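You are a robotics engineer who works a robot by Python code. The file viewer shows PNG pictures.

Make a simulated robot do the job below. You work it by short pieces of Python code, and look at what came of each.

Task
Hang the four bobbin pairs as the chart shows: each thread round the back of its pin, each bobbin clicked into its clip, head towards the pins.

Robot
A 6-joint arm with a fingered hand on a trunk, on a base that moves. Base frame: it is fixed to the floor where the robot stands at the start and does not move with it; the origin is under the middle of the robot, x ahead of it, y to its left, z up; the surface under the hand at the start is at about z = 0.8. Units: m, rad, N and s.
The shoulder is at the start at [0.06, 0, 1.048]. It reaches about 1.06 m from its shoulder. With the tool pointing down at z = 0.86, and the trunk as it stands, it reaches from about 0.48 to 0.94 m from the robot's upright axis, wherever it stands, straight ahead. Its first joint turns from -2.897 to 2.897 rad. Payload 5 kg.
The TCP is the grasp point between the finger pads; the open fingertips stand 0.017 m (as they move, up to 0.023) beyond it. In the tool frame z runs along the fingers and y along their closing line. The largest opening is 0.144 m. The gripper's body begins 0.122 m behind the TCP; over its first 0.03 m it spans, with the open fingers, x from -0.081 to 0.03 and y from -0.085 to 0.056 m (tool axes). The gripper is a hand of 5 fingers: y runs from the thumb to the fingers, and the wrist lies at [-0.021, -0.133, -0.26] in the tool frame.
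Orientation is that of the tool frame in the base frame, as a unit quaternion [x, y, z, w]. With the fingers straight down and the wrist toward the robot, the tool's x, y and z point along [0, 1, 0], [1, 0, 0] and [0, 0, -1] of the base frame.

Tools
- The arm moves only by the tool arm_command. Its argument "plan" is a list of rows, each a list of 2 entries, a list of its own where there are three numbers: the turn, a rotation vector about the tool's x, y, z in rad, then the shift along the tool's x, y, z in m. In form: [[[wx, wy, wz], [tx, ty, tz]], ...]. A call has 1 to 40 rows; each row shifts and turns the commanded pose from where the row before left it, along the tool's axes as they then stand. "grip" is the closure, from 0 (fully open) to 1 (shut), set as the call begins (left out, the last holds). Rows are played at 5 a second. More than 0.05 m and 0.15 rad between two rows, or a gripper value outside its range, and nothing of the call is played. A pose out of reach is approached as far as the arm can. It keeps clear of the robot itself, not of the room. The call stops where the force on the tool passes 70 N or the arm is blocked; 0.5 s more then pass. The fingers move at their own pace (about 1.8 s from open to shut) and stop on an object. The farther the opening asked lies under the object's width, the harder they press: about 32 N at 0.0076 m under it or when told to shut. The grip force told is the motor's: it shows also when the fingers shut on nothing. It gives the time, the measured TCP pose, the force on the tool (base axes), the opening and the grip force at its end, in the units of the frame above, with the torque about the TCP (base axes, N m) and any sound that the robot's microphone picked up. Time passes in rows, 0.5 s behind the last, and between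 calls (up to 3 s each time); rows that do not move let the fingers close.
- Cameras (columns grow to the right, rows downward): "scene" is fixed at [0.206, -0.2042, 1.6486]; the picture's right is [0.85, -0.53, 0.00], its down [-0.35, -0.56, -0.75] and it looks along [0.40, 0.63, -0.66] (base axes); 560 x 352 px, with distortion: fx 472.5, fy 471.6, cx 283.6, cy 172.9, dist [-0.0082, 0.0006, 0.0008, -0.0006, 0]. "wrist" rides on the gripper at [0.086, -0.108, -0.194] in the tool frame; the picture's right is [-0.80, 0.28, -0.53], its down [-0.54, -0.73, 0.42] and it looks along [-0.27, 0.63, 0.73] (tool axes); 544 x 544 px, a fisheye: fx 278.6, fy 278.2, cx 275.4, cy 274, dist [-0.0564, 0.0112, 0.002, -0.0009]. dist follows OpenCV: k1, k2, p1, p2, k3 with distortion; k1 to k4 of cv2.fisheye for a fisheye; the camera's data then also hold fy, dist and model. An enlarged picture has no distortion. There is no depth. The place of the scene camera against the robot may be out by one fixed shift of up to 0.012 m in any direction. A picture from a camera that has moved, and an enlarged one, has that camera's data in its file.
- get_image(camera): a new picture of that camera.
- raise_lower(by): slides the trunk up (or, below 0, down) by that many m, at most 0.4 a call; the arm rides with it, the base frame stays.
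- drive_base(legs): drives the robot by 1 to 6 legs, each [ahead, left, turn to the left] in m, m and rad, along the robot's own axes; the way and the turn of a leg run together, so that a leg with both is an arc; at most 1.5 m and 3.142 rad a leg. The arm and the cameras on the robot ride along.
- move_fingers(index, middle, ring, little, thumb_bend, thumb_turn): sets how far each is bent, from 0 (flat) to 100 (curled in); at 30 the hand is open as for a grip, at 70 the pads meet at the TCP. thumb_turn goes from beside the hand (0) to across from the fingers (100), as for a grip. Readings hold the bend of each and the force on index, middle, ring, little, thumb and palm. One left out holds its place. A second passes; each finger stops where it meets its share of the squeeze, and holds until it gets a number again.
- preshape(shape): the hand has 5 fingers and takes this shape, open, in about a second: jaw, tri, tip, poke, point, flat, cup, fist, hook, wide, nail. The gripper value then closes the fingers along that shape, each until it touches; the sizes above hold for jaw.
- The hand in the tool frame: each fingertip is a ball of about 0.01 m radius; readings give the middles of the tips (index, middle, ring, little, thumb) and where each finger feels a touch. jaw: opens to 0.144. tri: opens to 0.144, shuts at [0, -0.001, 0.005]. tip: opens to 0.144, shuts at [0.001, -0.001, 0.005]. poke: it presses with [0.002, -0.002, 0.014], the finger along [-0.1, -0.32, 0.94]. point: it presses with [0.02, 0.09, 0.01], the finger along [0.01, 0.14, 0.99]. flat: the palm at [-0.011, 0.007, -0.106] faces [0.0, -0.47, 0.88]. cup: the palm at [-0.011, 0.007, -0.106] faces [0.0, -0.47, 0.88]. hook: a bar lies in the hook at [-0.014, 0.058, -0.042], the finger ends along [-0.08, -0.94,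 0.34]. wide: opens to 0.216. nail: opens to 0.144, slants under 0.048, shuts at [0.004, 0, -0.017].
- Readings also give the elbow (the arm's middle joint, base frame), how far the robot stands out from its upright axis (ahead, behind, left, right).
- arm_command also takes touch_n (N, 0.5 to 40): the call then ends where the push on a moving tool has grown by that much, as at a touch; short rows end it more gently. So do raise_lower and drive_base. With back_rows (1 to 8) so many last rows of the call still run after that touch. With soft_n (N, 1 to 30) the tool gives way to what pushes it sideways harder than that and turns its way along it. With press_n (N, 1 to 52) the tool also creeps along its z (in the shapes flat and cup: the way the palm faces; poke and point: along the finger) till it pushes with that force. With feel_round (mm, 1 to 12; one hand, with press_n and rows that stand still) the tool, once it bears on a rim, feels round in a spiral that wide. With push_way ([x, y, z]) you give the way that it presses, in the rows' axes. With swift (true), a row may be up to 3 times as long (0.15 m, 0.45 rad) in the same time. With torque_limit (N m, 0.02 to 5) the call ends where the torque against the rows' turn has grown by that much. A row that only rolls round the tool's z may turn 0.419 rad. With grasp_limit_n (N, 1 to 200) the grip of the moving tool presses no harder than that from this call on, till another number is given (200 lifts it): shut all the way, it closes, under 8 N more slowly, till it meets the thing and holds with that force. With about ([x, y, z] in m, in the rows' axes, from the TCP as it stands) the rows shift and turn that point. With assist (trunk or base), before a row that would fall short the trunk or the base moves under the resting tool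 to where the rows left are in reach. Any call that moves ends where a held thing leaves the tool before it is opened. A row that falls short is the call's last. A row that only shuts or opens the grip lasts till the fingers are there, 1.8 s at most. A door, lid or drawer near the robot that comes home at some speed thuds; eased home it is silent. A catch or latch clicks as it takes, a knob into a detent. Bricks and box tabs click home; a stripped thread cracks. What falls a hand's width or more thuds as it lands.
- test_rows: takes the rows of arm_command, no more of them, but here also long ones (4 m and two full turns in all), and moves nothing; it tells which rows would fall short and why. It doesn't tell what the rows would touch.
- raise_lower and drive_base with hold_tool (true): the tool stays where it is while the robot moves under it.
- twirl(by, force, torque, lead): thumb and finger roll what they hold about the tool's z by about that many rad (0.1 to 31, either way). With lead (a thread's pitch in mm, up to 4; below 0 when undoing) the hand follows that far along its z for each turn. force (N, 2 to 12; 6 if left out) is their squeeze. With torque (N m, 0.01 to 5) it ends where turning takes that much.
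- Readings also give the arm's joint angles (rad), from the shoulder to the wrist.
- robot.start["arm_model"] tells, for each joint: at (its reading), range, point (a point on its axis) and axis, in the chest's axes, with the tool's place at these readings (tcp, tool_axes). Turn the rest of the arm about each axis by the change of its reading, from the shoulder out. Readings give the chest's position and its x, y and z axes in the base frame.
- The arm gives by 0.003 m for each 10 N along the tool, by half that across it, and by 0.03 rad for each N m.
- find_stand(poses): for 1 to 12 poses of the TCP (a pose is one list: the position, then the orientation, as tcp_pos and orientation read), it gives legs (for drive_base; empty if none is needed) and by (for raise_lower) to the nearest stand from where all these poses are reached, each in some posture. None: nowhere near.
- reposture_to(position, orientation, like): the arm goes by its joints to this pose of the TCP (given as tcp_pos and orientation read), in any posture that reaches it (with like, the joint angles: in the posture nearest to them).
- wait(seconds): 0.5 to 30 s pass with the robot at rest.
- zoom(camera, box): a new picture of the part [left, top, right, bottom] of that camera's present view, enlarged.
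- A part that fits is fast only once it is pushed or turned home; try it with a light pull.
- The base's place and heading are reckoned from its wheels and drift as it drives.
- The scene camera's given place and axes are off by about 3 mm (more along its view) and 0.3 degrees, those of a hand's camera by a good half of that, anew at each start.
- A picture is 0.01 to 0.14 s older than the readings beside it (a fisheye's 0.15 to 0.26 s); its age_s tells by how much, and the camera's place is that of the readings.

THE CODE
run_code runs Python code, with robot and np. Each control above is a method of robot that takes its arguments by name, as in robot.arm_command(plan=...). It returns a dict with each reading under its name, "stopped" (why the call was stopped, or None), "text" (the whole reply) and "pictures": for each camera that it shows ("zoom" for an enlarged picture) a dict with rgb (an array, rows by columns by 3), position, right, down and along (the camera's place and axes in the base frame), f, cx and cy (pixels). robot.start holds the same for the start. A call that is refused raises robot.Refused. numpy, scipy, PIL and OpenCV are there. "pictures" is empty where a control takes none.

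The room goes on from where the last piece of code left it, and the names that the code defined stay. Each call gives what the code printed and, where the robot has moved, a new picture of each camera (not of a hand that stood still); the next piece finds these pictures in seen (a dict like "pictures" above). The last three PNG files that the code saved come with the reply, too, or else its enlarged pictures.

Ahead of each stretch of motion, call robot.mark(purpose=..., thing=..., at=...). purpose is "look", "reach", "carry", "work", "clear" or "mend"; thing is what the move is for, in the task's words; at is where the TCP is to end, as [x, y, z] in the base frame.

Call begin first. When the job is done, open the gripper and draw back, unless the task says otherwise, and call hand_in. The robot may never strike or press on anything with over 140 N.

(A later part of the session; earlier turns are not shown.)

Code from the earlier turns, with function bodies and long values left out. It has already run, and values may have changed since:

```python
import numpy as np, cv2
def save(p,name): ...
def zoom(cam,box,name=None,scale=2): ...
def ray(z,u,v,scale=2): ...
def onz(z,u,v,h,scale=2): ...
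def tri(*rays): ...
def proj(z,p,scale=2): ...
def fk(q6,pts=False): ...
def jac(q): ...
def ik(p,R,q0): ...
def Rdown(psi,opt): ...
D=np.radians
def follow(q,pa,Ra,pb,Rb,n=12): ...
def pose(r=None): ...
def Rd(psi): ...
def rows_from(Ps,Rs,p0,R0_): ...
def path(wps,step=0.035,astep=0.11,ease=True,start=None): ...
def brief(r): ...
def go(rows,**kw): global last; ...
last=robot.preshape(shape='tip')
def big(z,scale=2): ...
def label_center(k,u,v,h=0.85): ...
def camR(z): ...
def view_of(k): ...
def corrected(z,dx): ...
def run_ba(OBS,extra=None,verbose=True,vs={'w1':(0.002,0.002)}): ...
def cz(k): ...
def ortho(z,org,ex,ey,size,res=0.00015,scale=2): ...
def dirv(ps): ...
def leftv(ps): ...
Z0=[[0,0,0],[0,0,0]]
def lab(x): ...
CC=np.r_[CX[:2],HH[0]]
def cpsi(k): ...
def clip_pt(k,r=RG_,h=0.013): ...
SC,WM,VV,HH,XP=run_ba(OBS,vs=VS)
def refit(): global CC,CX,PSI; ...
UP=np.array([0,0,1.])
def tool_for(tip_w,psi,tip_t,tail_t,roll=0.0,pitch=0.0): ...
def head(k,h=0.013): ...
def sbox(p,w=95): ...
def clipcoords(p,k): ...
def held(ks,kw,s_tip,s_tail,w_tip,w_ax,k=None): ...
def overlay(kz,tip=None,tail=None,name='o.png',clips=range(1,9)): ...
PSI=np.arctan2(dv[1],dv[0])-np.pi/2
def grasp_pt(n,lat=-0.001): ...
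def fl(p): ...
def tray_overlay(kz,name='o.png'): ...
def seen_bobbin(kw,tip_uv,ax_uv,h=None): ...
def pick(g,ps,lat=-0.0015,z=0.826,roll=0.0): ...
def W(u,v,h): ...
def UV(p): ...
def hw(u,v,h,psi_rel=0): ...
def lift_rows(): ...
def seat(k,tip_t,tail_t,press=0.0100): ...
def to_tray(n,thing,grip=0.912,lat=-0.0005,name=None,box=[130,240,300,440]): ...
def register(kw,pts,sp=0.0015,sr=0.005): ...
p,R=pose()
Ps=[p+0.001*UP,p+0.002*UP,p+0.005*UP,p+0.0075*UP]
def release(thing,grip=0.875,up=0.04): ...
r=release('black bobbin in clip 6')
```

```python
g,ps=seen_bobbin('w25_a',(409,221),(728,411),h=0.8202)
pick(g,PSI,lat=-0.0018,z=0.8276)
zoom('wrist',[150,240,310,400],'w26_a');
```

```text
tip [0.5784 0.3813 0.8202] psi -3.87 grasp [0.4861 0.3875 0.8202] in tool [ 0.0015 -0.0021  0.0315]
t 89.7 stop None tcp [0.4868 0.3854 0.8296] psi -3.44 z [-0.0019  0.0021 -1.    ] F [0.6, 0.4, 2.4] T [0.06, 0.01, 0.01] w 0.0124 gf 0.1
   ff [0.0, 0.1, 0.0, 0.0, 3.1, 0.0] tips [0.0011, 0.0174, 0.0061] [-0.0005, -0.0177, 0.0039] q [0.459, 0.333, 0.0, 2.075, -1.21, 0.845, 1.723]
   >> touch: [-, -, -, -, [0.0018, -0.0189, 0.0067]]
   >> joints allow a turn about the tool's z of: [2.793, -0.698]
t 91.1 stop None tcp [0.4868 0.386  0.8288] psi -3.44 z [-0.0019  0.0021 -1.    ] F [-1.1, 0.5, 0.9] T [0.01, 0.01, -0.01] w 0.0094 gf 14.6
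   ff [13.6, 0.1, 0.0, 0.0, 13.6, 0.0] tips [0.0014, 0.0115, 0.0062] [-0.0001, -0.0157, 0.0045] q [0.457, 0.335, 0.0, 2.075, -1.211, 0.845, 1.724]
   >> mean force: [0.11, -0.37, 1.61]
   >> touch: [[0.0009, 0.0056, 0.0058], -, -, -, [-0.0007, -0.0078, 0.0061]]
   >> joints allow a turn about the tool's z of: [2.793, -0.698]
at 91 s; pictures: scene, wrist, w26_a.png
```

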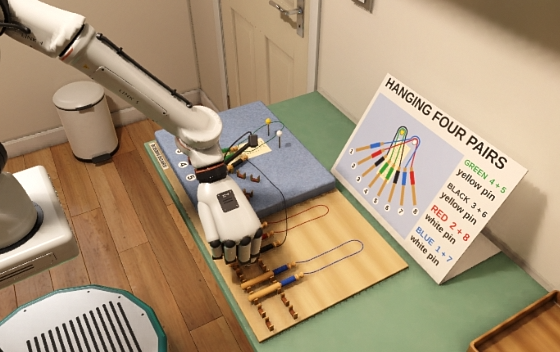

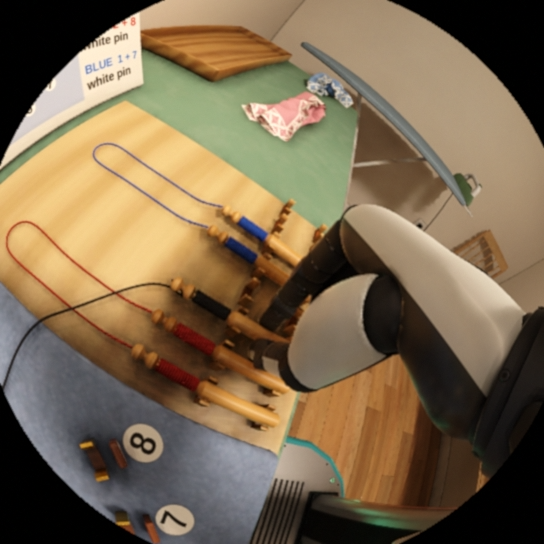

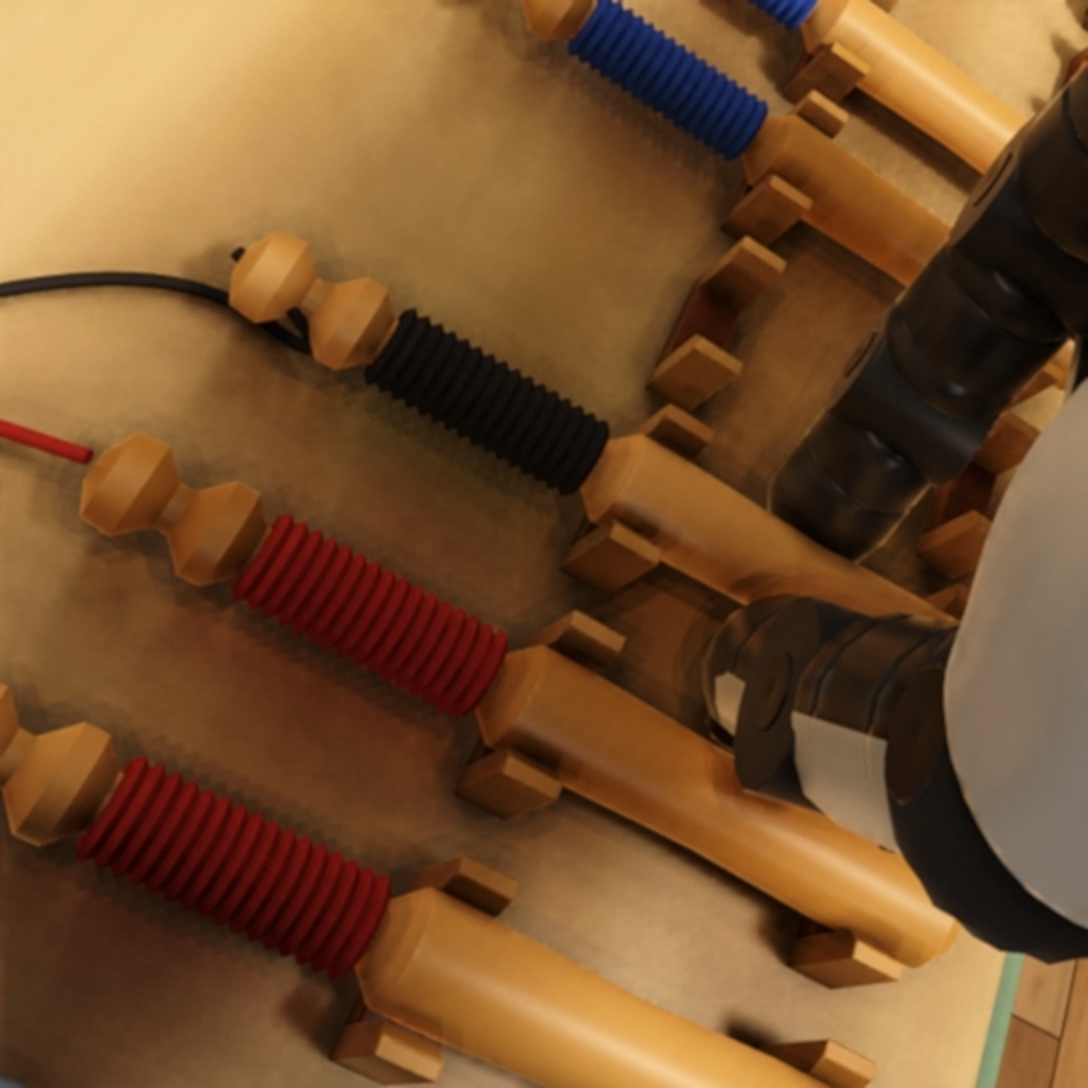

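```python
NT=np.array([0.0925,-0.002,0.0095]); NL=np.array([-0.038,-0.002,0.009])
robot.mark(purpose='carry',thing='second black bobbin, thread round the yellow pin',at=fl(tool_for(head(3),cpsi(3),NT,NL)[0]))
A=[hw(-0.125,-0.285,0.09),hw(-0.095,-0.235,0.2),hw(-0.07,-0.15,0.282),hw(-0.045,-0.05,0.315),hw(0.02,0.012,0.30)]
r1,st=lift_rows()
go(r1+path(A,step=0.028,start=st))
zoom('scene',[190,40,350,200],'s27')
zoom('wrist',[120,255,280,415],'w27_a');
```

```text
t 97.2 stop None tcp [0.6696 0.6944 1.1526] psi -3.21 z [ 0.0039 -0.0041 -1.    ] F [0.5, -0.3, 0.0] T [-0.02, 0.01, -0.04] w 0.0085 gf 15.5
   ff [13.5, 0.0, 0.0, 0.0, 12.8, 0.0] tips [0.0026, 0.0128, 0.0065] [-0.0001, -0.0157, 0.0045] q [-0.178, 0.468, 0.0, 1.033, -1.424, 2.206, 0.944]
   >> touch: [[0.002, 0.0066, 0.0059], -, -, -, [0.0007, -0.0081, 0.0063]]
   >> joints allow a turn about the tool's z of: [0.349, -3.316]
at 97 s; pictures: scene, wrist, s27.png, w27_a.png
```

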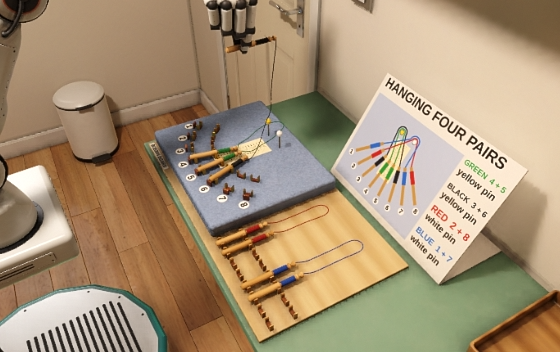

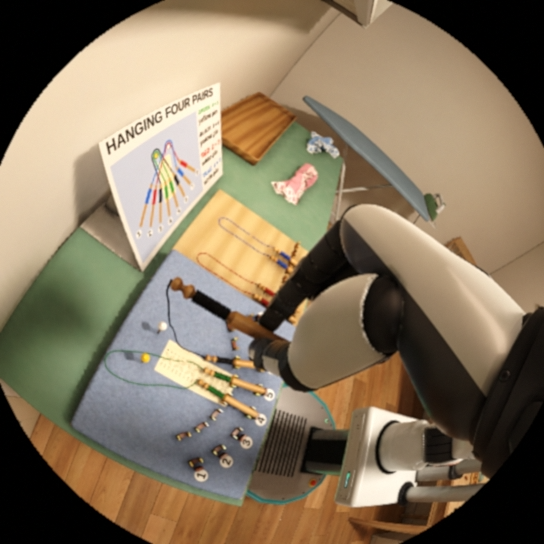

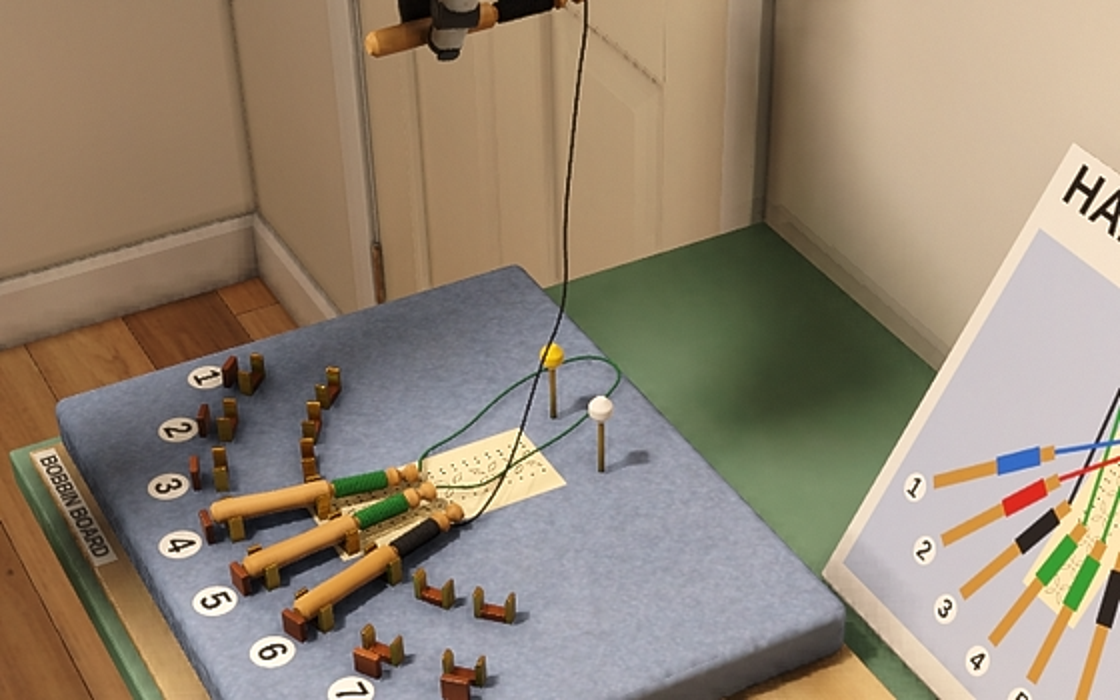

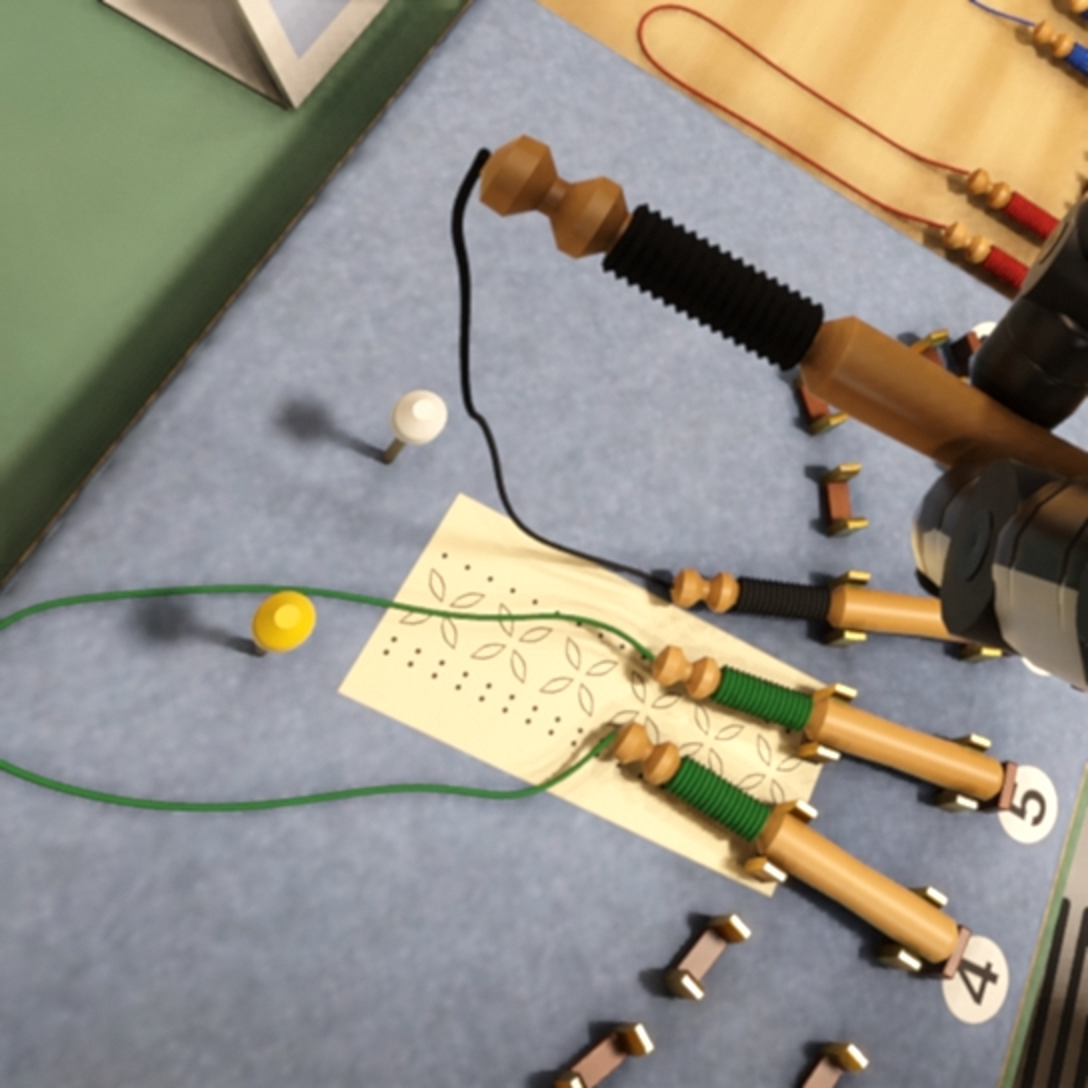

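```python
zoom('scene',[225,150,265,176],'s27b')
zoom('wrist',[180,335,230,385],'w27_b')
zoom('scene',[205,20,295,76],'s27c');
```

```text
at 97 s; pictures: s27b.png, w27_b.png, s27c.png
```

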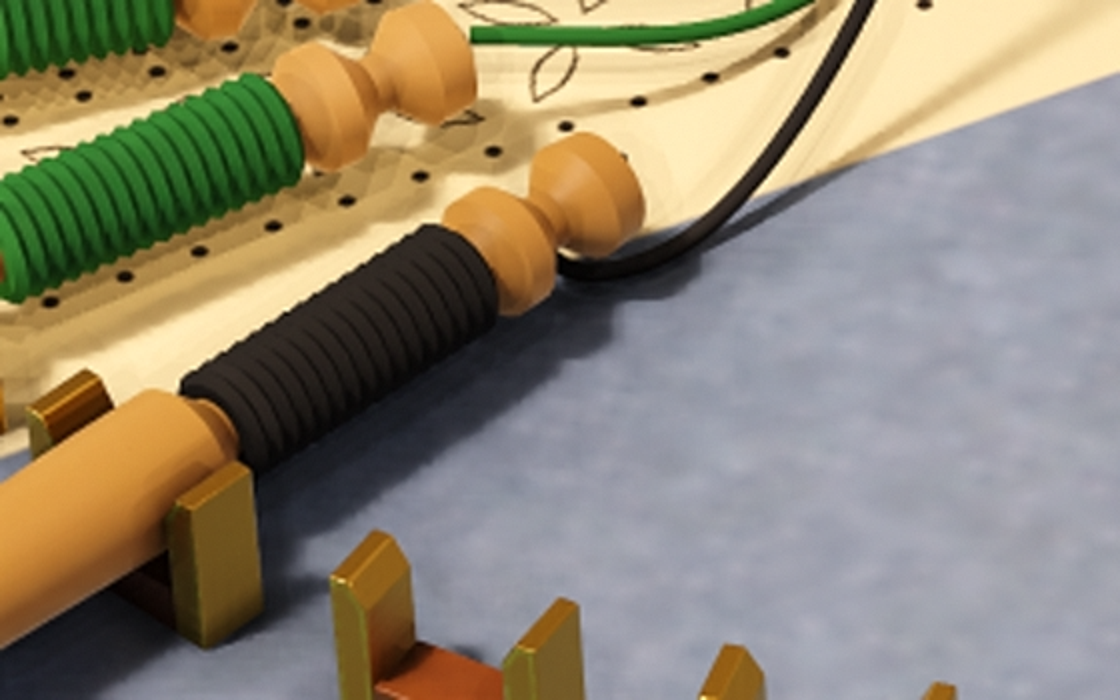

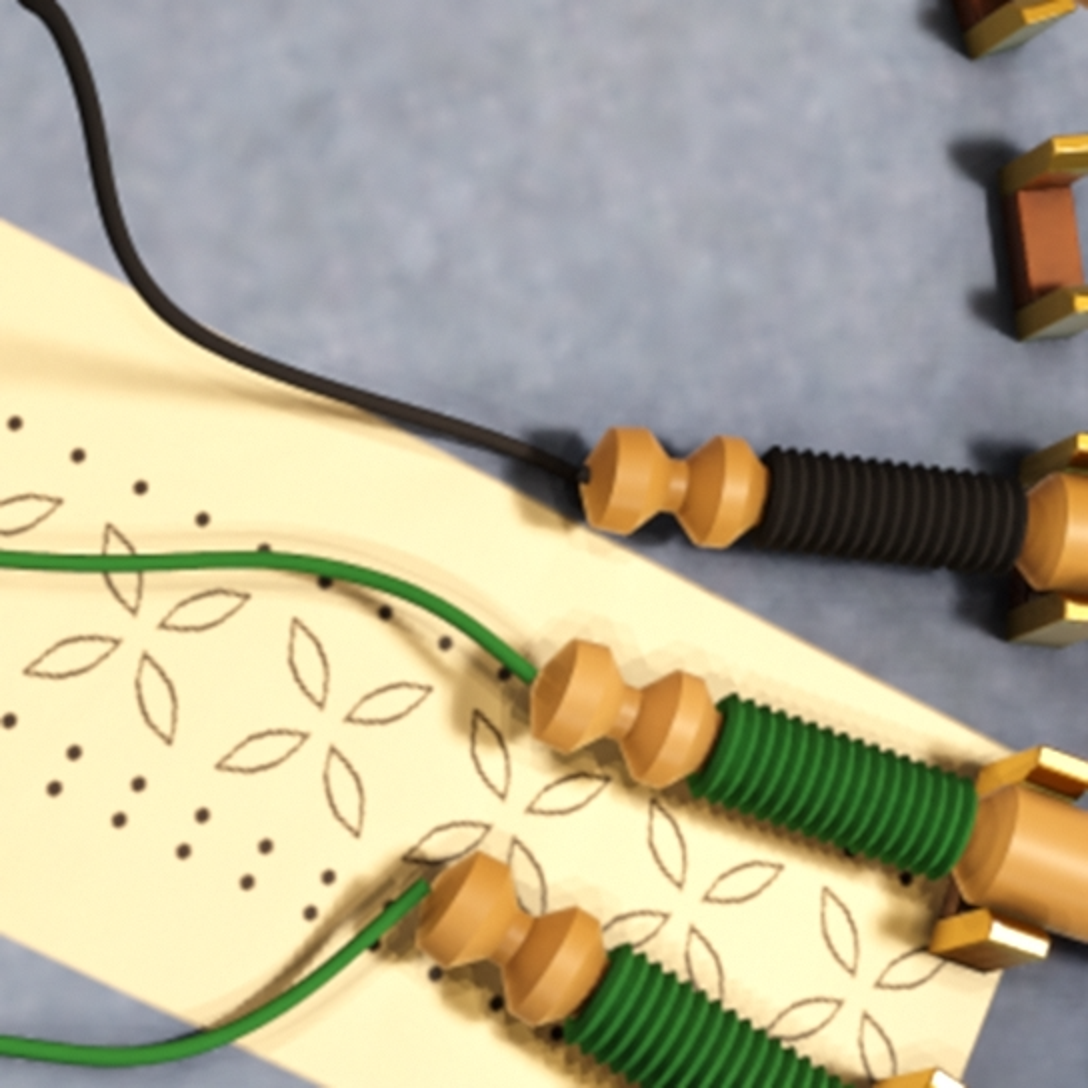

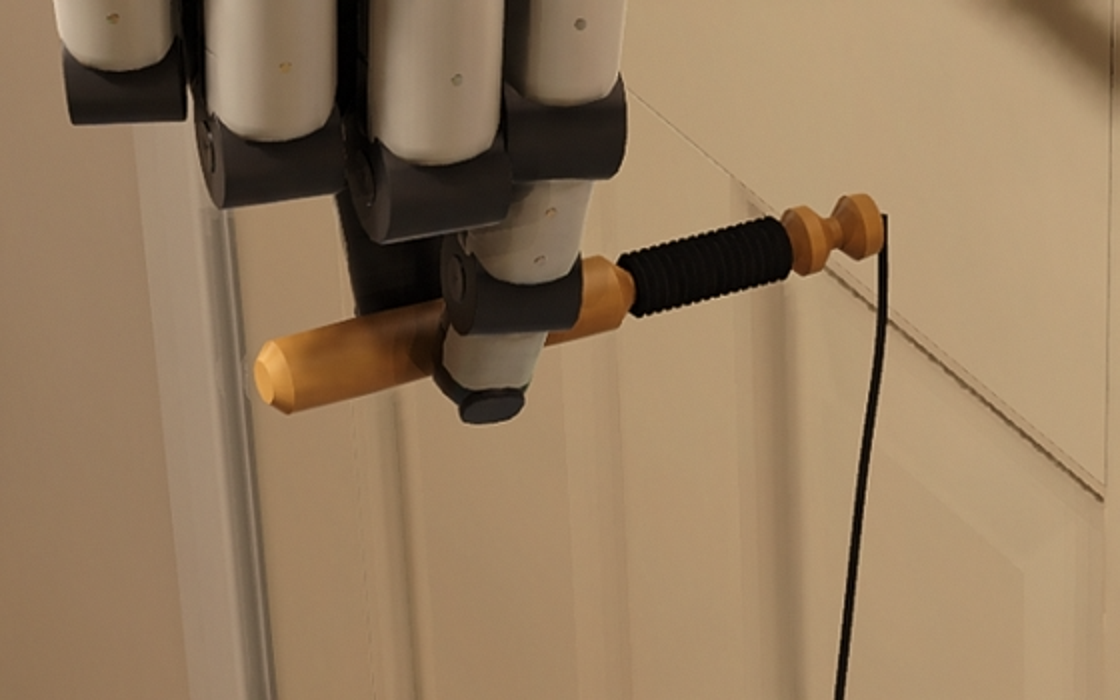

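```python
t,tl,tip_t,tail_t=held('s27c','w27_a',(884,217),(263,380),(484,154),(900,401))
B=[hw(0.035,0.015,0.255),hw(0.047,0.022,0.215),hw(0.055,0.038,0.18),hw(0.046,0.072,0.148),hw(0.003,0.092,0.115,-5),hw(-0.05,0.08,0.075,-13),hw(-0.085,0.05,0.052,-18),tool_for(head(3,0.036),cpsi(3),tip_t,tail_t)]
rows=path(B,step=0.02); print(len(rows))
go(rows)
zoom('scene',sbox(CC-0.165*dirv(cpsi(3))+0.025*UP),'s28')
zoom('wrist',[150,240,310,400],'w28_a')
zoom('scene',[205,100,315,175],'s28b');
```

```text
tip [0.7622 0.6928 1.1446] err 0.0006 tail [0.6309 0.6992 1.1433] len 0.1314 
 tool: tip [ 0.0925 -0.0036  0.0084] tail [-0.0389 -0.0026  0.0091]
21
t 101.9 stop None tcp [0.5626 0.7541 0.8927] psi -23.07 z [ 0.0047  0.0031 -1.    ] F [-0.2, -0.1, 0.5] T [-0.01, 0.01, 0.01] w 0.0085 gf 14.9
   ff [13.4, 0.0, 0.0, 0.0, 12.8, 0.0] tips [0.0026, 0.0128, 0.0065] [-0.0001, -0.0157, 0.0045] q [-0.293, 0.463, 0.0, 1.691, -1.019, 1.749, 1.908]
   >> touch: [[0.0014, 0.0055, 0.0061], -, -, -, [0.0015, -0.0085, 0.0071]]
   >> joints allow a turn about the tool's z of: [1.745, -1.745]
at 102 s; pictures: scene, wrist, s28.png, w28_a.png, s28b.png
```

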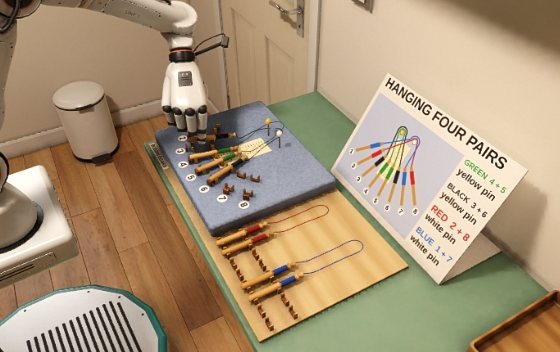

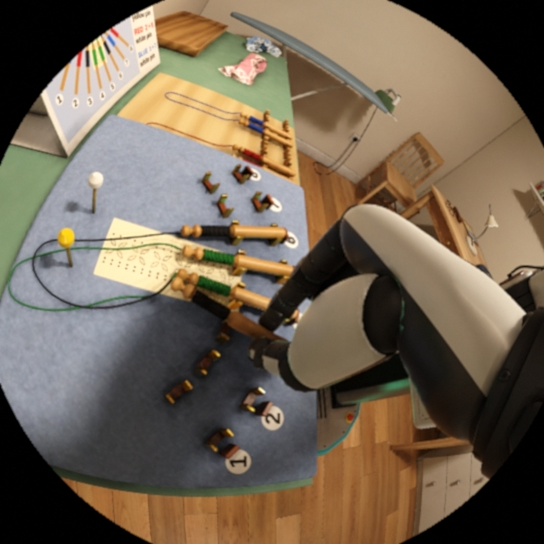

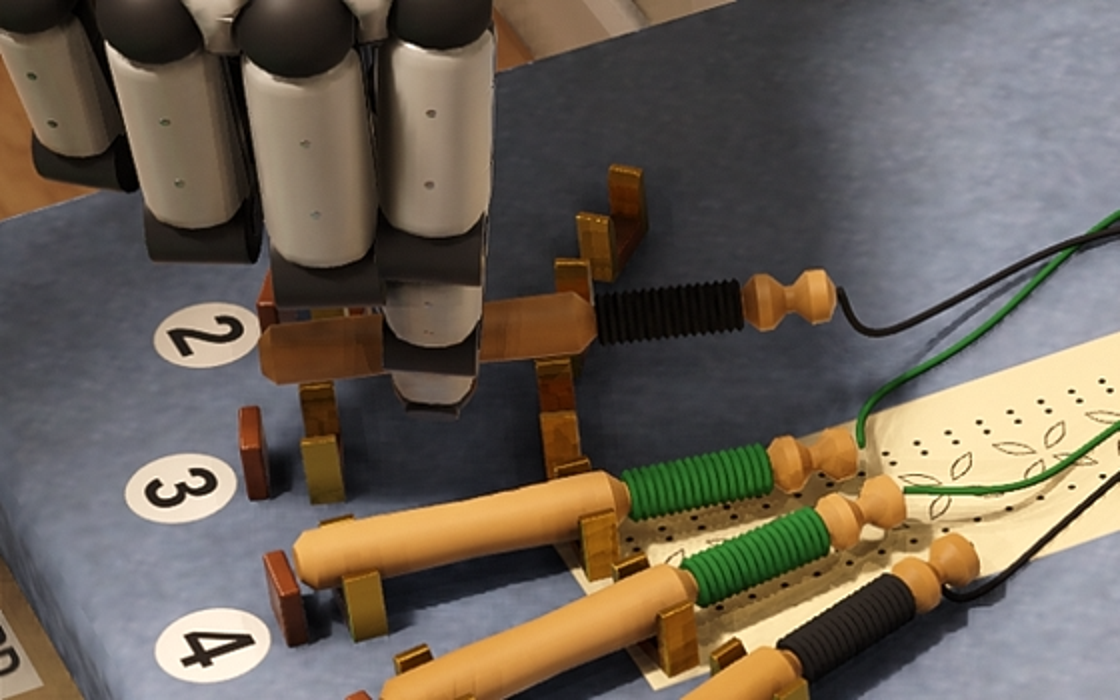

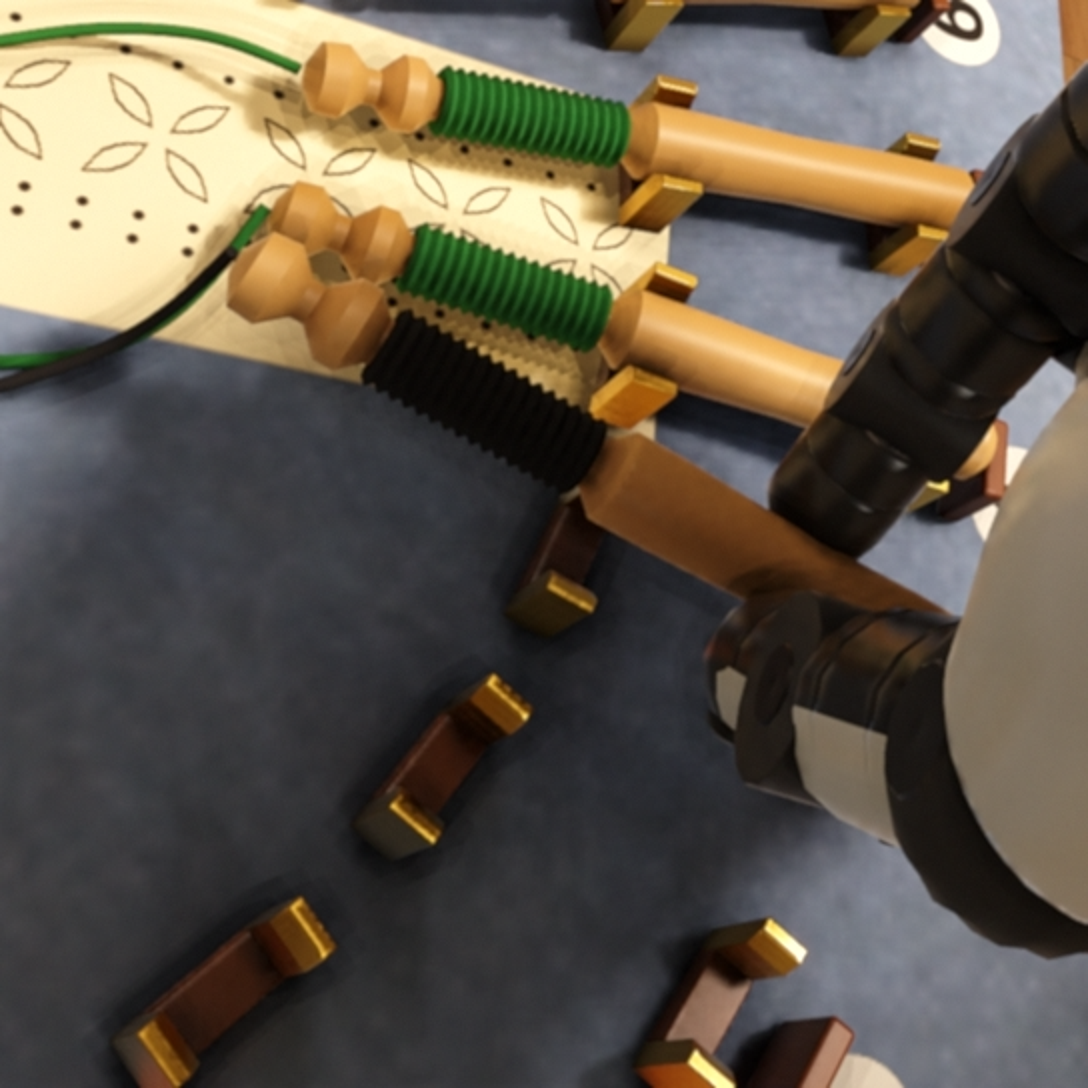

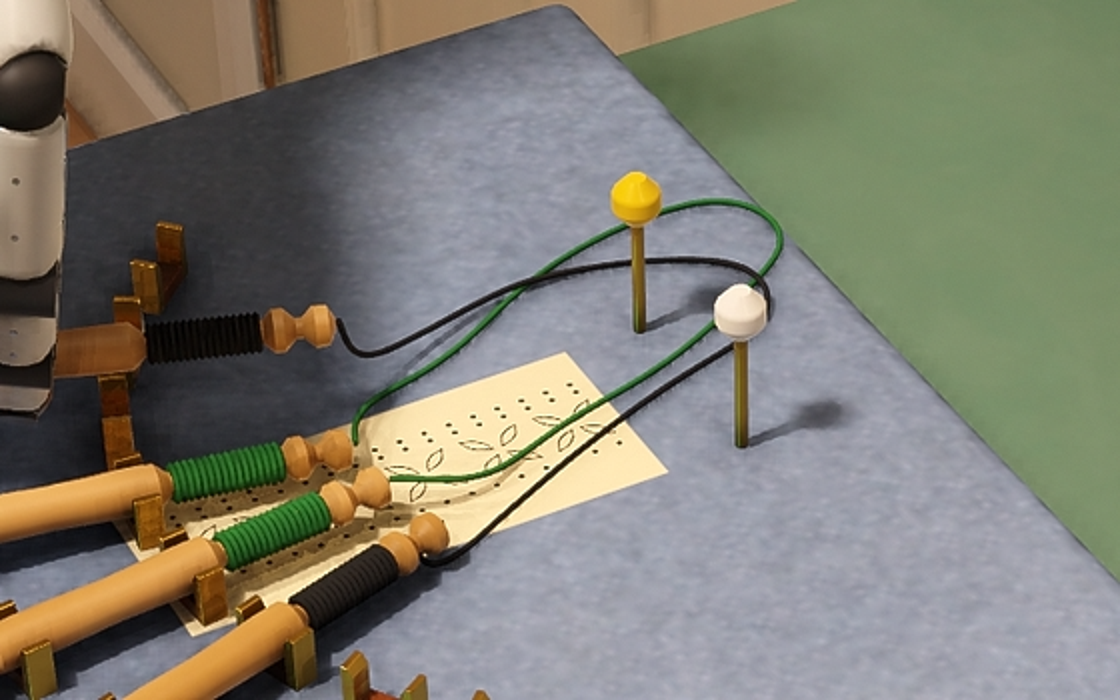

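```python
t,tl,tip_t,tail_t=held('s28','w28_a',(839,293),(262,356),(233,251),(690,519),3)
overlay('w28_a',t,tl,'o1.png'); overlay('s28',t,tl,'o2.png')
```

```text
tip [0.6489 0.7193 0.8827] err 0.0005 tail [0.5277 0.7692 0.8821] len 0.1311 
 tool: tip [ 0.093  -0.0017  0.0103] tail [-0.0381 -0.0002  0.0105]
 clip (r,lat,h): tip [ 0.102  -0.      0.0362] tail [ 0.233  -0.0011  0.0355]
at 102 s; pictures: o1.png, o2.png
```

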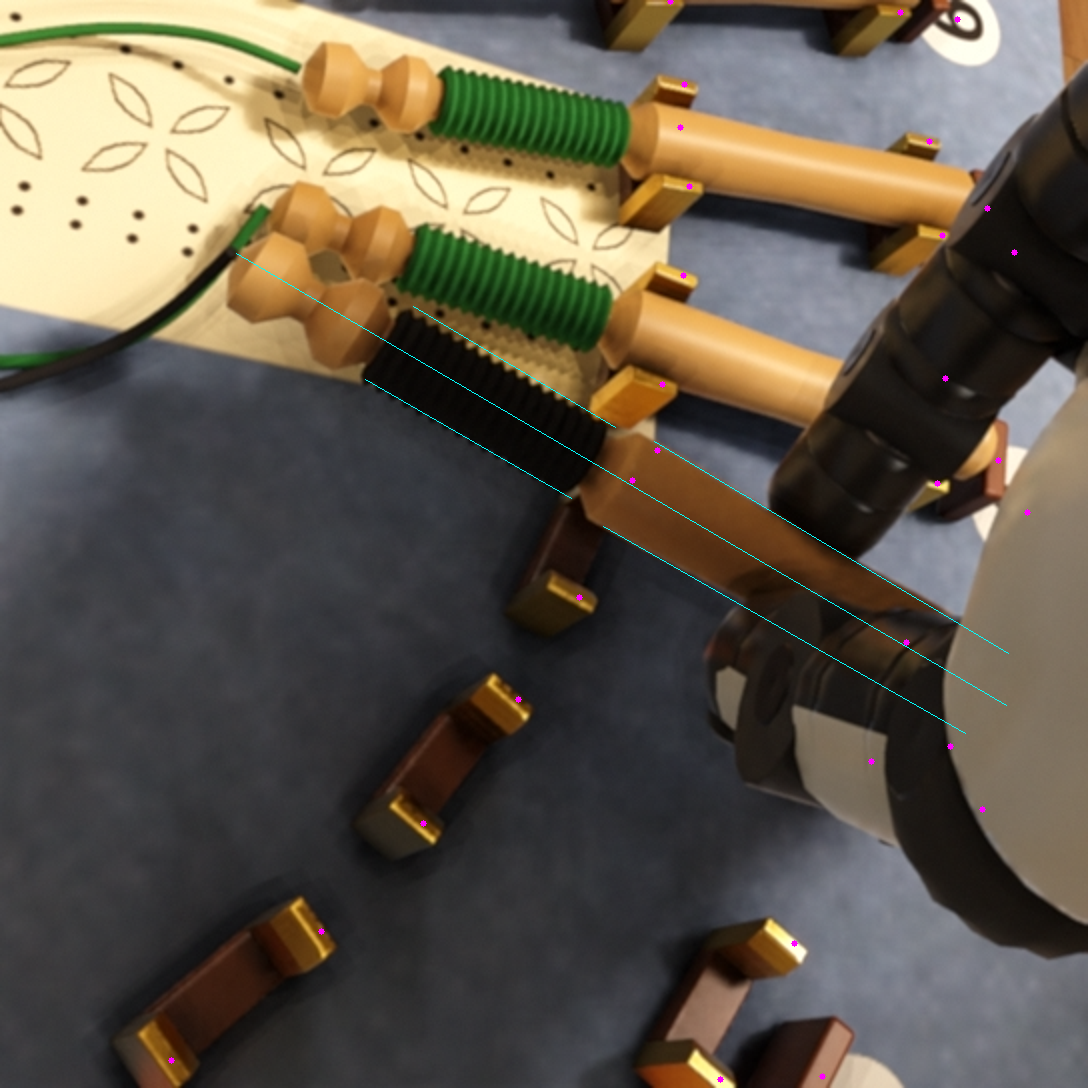

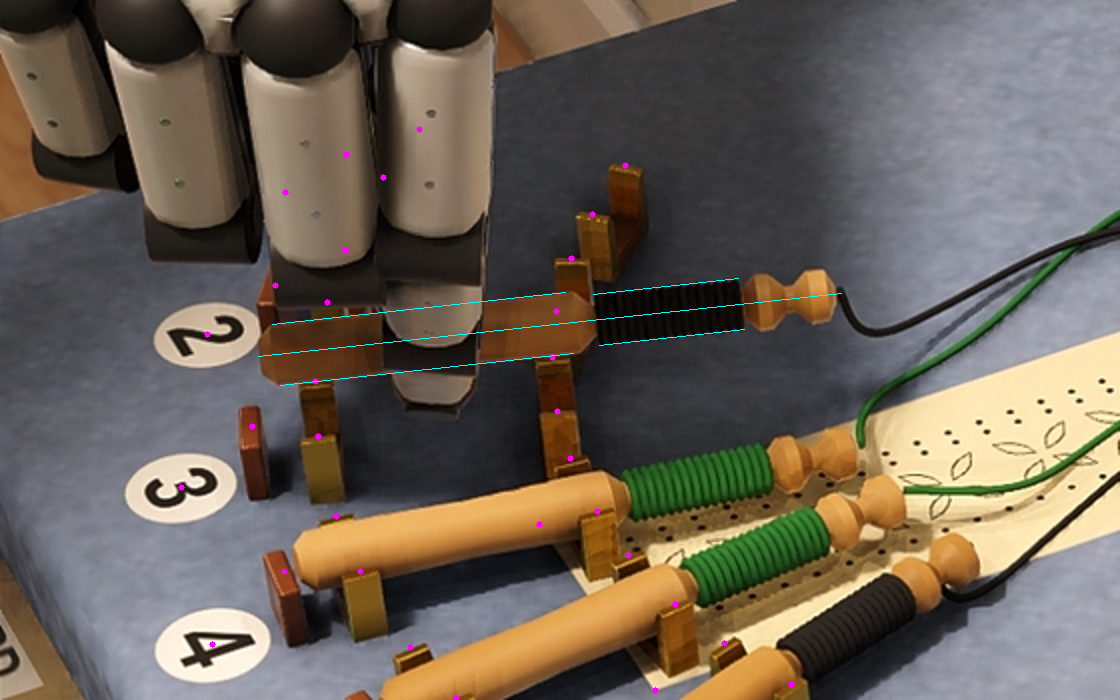

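```python
p,R=pose(); z=cz('w28_a')
for nm,uv,x in [('IP',(770,678),0.011),('MP',(912,735),0.012),('IP outer corner',(742,783),0.010),('nail',(718,733),0.004)]:
    o,d=ray(z,*uv); o=R.T@(o-p); d=R.T@d; print(nm,o+d*(x-o[0])/d[0])
for nm,uv,x in [('DIP',(857,357),0.010),('PIP',(990,180),0.012)]:
    o,d=ray(z,*uv); o=R.T@(o-p); d=R.T@d; print(nm,o+d*(x-o[0])/d[0])
z=cz('w3_a'); print('pillow edge',[UV(onz(z,u,v,HH[0]-0.004)) for u,v in [(0,549),(400,708),(840,898)]],'red1',UV(XP['t_red1']))
RT=0.102
robot.mark(purpose='work',thing='second black bobbin into clip 3',at=fl(tool_for(head(3),cpsi(3),tip_t,tail_t)[0]))
r=seat(3,tip_t,tail_t)
zoom('scene',sbox(CC-0.165*dirv(cpsi(3))+0.02*UP),'s29');
```

```text
IP [ 0.011  -0.0276 -0.0153]
MP [ 0.012  -0.044  -0.0564]
IP outer corner [ 0.01   -0.041  -0.0157]
nail [ 0.004  -0.026   0.0119]
DIP [ 0.01    0.0301 -0.0028]
PIP [ 0.012   0.0484 -0.0325]
pillow edge [array([-0.135 , -0.2122, -0.004 ]), array([-0.1895, -0.2131, -0.004 ]), array([-0.2642, -0.2124, -0.004 ])] red1 [-0.1467 -0.2405 -0.0264]
t 104.0 stop None tcp [0.5623 0.7551 0.8686] psi -23.43 z [-0.0055  0.0032 -1.    ] F [0.8, 1.2, 4.5] T [-0.06, -0.05, -0.01] w 0.0086 gf 14.5
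   ff [14.3, 0.1, 0.0, 0.0, 15.9, 0.0] tips [0.0026, 0.0128, 0.0065] [0.0012, -0.0158, 0.0042] q [-0.291, 0.503, 0.0, 1.696, -0.993, 1.703, 1.946]
   >> touch: [[0.0022, 0.006, 0.0059], -, -, -, [0.0012, -0.008, 0.0059]]
   >> joints allow a turn about the tool's z of: [1.745, -1.745]
   >> heard: snap
at 104 s; pictures: scene, wrist, s29.png
```

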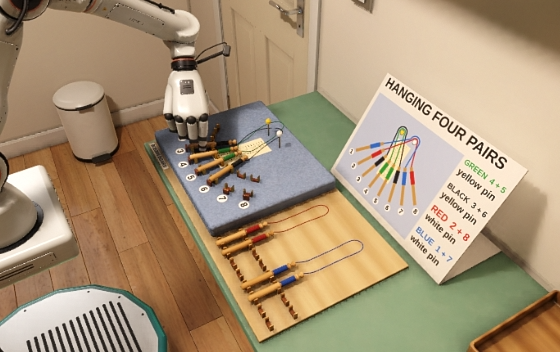

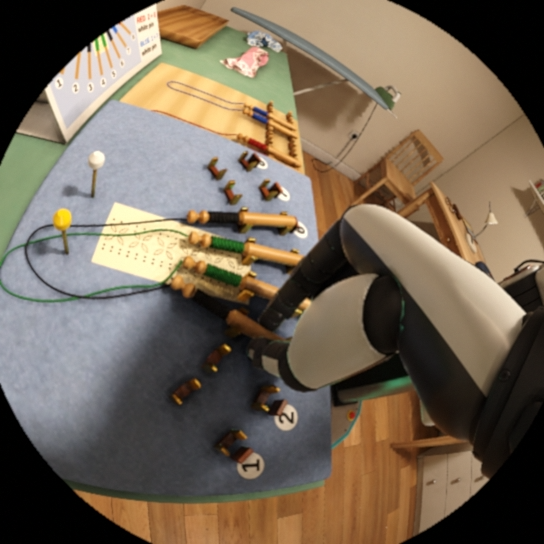

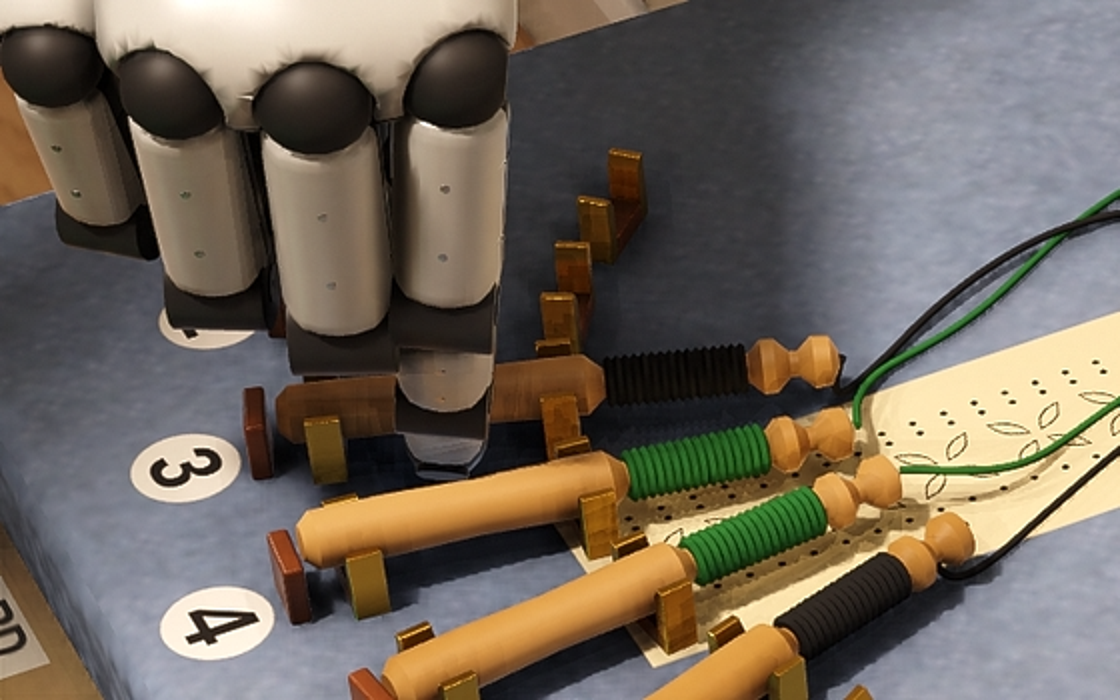

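```python
r=release('second black bobbin in clip 3')
if 'pop' not in r['text']:
    to_tray('red2','right red bobbin',grip=0.905,lat=-0.0005,name='w30_a')
# knuckles of the curled fingers in the tool frame, from earlier pictures
def Rfrom(psi,z):
    z=np.array(z)/np.linalg.norm(z); x=dirv(D(psi)); x=x-z*(x@z); x/=np.linalg.norm(x); return np.stack([x,np.cross(z,x),z],1)
PO={'s22':([0.5576,0.6275,0.8901],Rfrom(15.52,[0.0042,-0.0014,-1])),'s28':([0.5626,0.7541,0.8927],Rfrom(-23.07,[0.0047,0.0031,-1])),'s12b':([0.6712,0.6927,1.181],Rfrom(-2.64,[0.014,-0.0003,-1]))}
def trt(**kw):
    rs=[]
    for k,uv in kw.items():
        o,d=ray(cz(k),*uv); p,R=PO[k]; rs.append((R.T@(o-p),R.T@d))
    return tri(*rs)
print('mid dot',trt(s22=(535,258),s28=(316,214),s12b=(465,177)))
print('ring dot',trt(s22=(398,285),s28=(180,183),s12b=(292,164)))
print('mid PIP',trt(s22=(450,340),s12b=(367,283)))
print('ring PIP',trt(s22=(313,350),s12b=(210,240)))
print('mid low corner',trt(s22=(470,383),s28=(272,305),s12b=(388,347)))
print('ring low corner',trt(s22=(337,390),s28=(148,260),s12b=(228,312)))
```

```text
t 105.7 stop None tcp [0.5617 0.7542 0.9055] psi -23.54 z [-0.011  -0.0038 -0.9999] F [0.5, 0.1, -1.3] T [0.0, 0.01, 0.0] w 0.018 gf 0.1
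   ff [0.1, 0.0, 0.0, 0.0, 0.1, 0.0] tips [0.0019, 0.019, 0.0068] [0.0005, -0.0195, 0.0034] q [-0.293, 0.456, 0.0, 1.669, -1.038, 1.803, 1.869]
   >> joints allow a turn about the tool's z of: [1.745, -1.745]
t 109.2 stop None tcp [0.4888 0.422  0.853 ] psi -3.32 z [ 0.0041  0.0019 -1.    ] F [0.2, 0.3, -0.6] T [-0.01, 0.02, 0.0] w 0.0127 gf 0.0
   ff [0.0, 0.0, 0.1, 0.0, 0.1, 0.1] tips [0.001, 0.0171, 0.0053] [0.0002, -0.0182, 0.005] q [0.384, 0.257, 0.0, 2.108, -1.173, 0.92, 1.696]
   >> joints allow a turn about the tool's z of: [2.793, -0.698]
mid dot (array([-0.0177,  0.0492, -0.063 ]), [0.00026511282631416316, 0.0006287268422556997, 0.0005581130862798632])
ring dot (array([-0.0452,  0.0405, -0.0682]), [0.00031169772699554194, 0.0006805934850403892, 0.000526103871218174])
mid PIP (array([-0.0319,  0.037 , -0.0437]), [0.0005503376023332545, 0.0005503376023331583])
ring PIP (array([-0.0569,  0.0271, -0.0526]), [0.0006917256252964238, 0.0006917256252963866])
mid low corner (array([-0.0305,  0.04  , -0.0331]), [0.0005991248570334384, 0.00012933890923940916, 0.00048007080147667277])
ring low corner (array([-0.0555,  0.0301, -0.0414]), [0.00073781475797483, 0.00046365901645331907, 0.00028709227910665556])
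at 109 s; pictures: scene, wrist, w30_a.png
```

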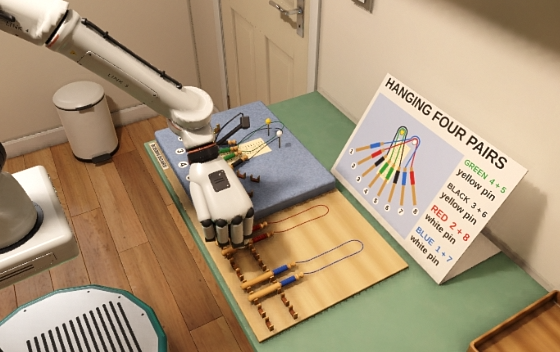

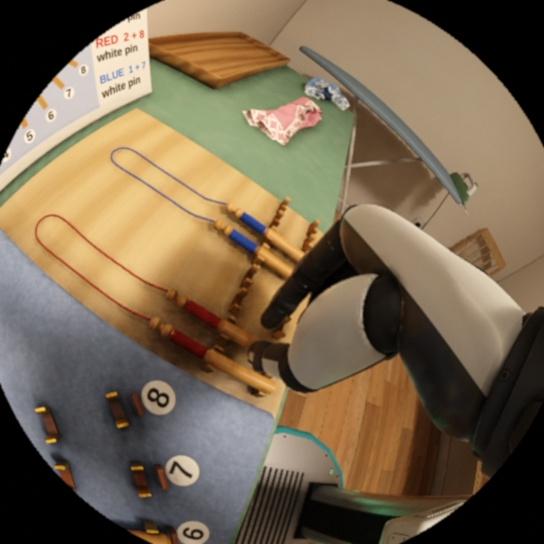

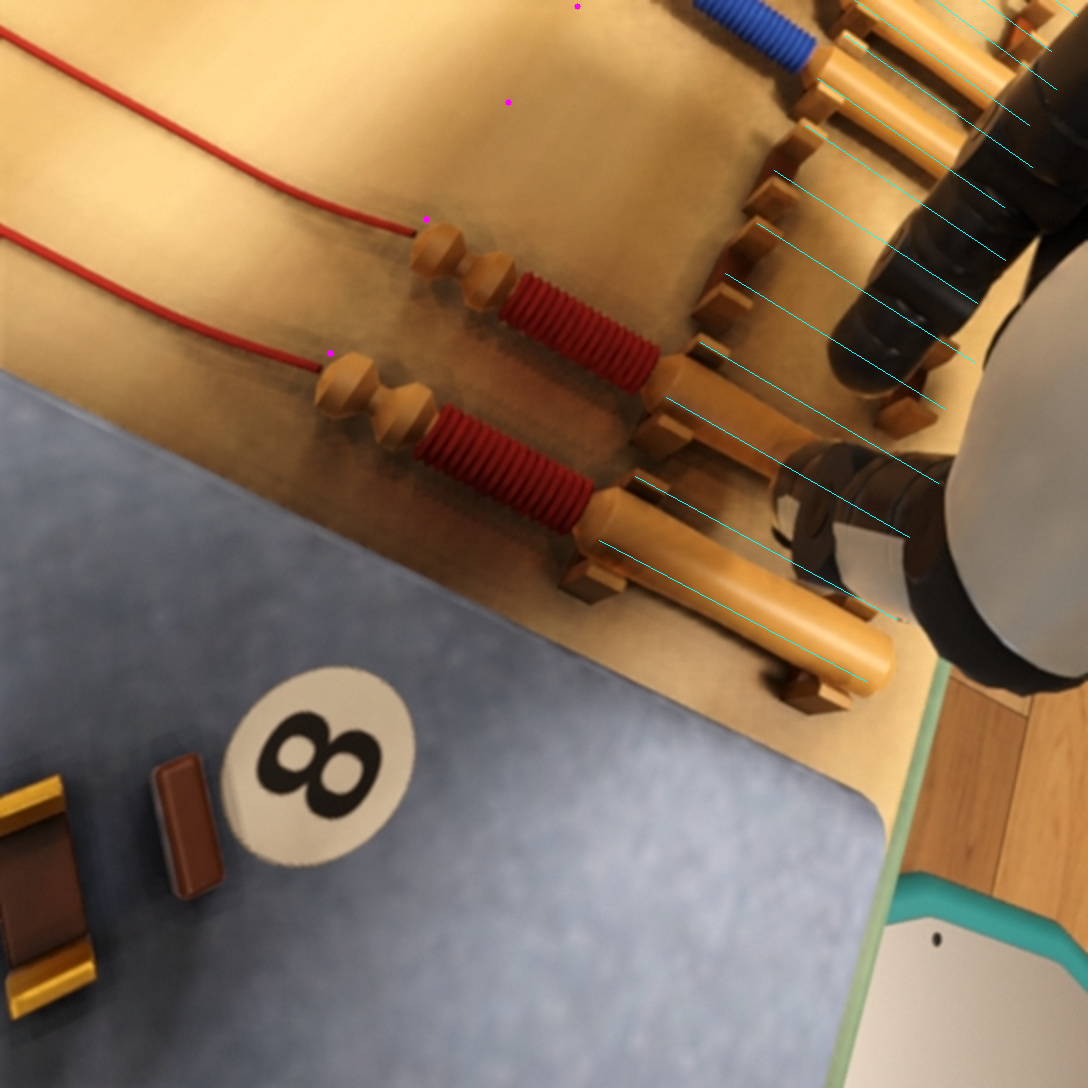

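```python
g,ps=seen_bobbin('w30_a',(413,233),(735,418),h=0.8202)
pick(g,PSI,lat=-0.0018,z=0.8276)
zoom('wrist',[150,240,310,400],'w31_a');
```

```text
tip [0.5811 0.4194 0.8202] psi -3.10 grasp [0.4888 0.4244 0.8202] in tool [-0.0003 -0.0023  0.0328]
t 111.3 stop None tcp [0.4892 0.42   0.8283] psi -3.44 z [ 0.0022  0.0059 -1.    ] F [0.1, -2.6, 5.3] T [0.05, 0.01, 0.04] w 0.0127 gf 0.2
   ff [0.1, 0.1, 0.0, 0.0, 10.8, 0.0] tips [0.001, 0.0171, 0.0053] [0.0007, -0.016, 0.0042] q [0.386, 0.311, 0.0, 2.112, -1.204, 0.881, 1.766]
   >> touch: [-, -, -, -, [0.0023, -0.0185, 0.006]]
   >> joints allow a turn about the tool's z of: [2.793, -0.873]
t 112.6 stop None tcp [0.4893 0.4212 0.8292] psi -3.44 z [ 0.0001  0.004  -1.    ] F [-0.3, -0.4, 3.6] T [0.0, -0.02, -0.06] w 0.01 gf 14.9
   ff [14.9, 0.0, 0.0, 0.0, 14.9, 0.0] tips [0.001, 0.0141, 0.0066] [0.0, -0.015, 0.003] q [0.384, 0.311, 0.0, 2.112, -1.208, 0.883, 1.77]
   >> mean force: [-0.04, -0.86, 4.71]
   >> touch: [[0.0012, 0.0063, 0.0061], -, -, -, [-0.0001, -0.007, 0.0061]]
   >> joints allow a turn about the tool's z of: [2.793, -0.873]
at 113 s; pictures: scene, wrist, w31_a.png
```

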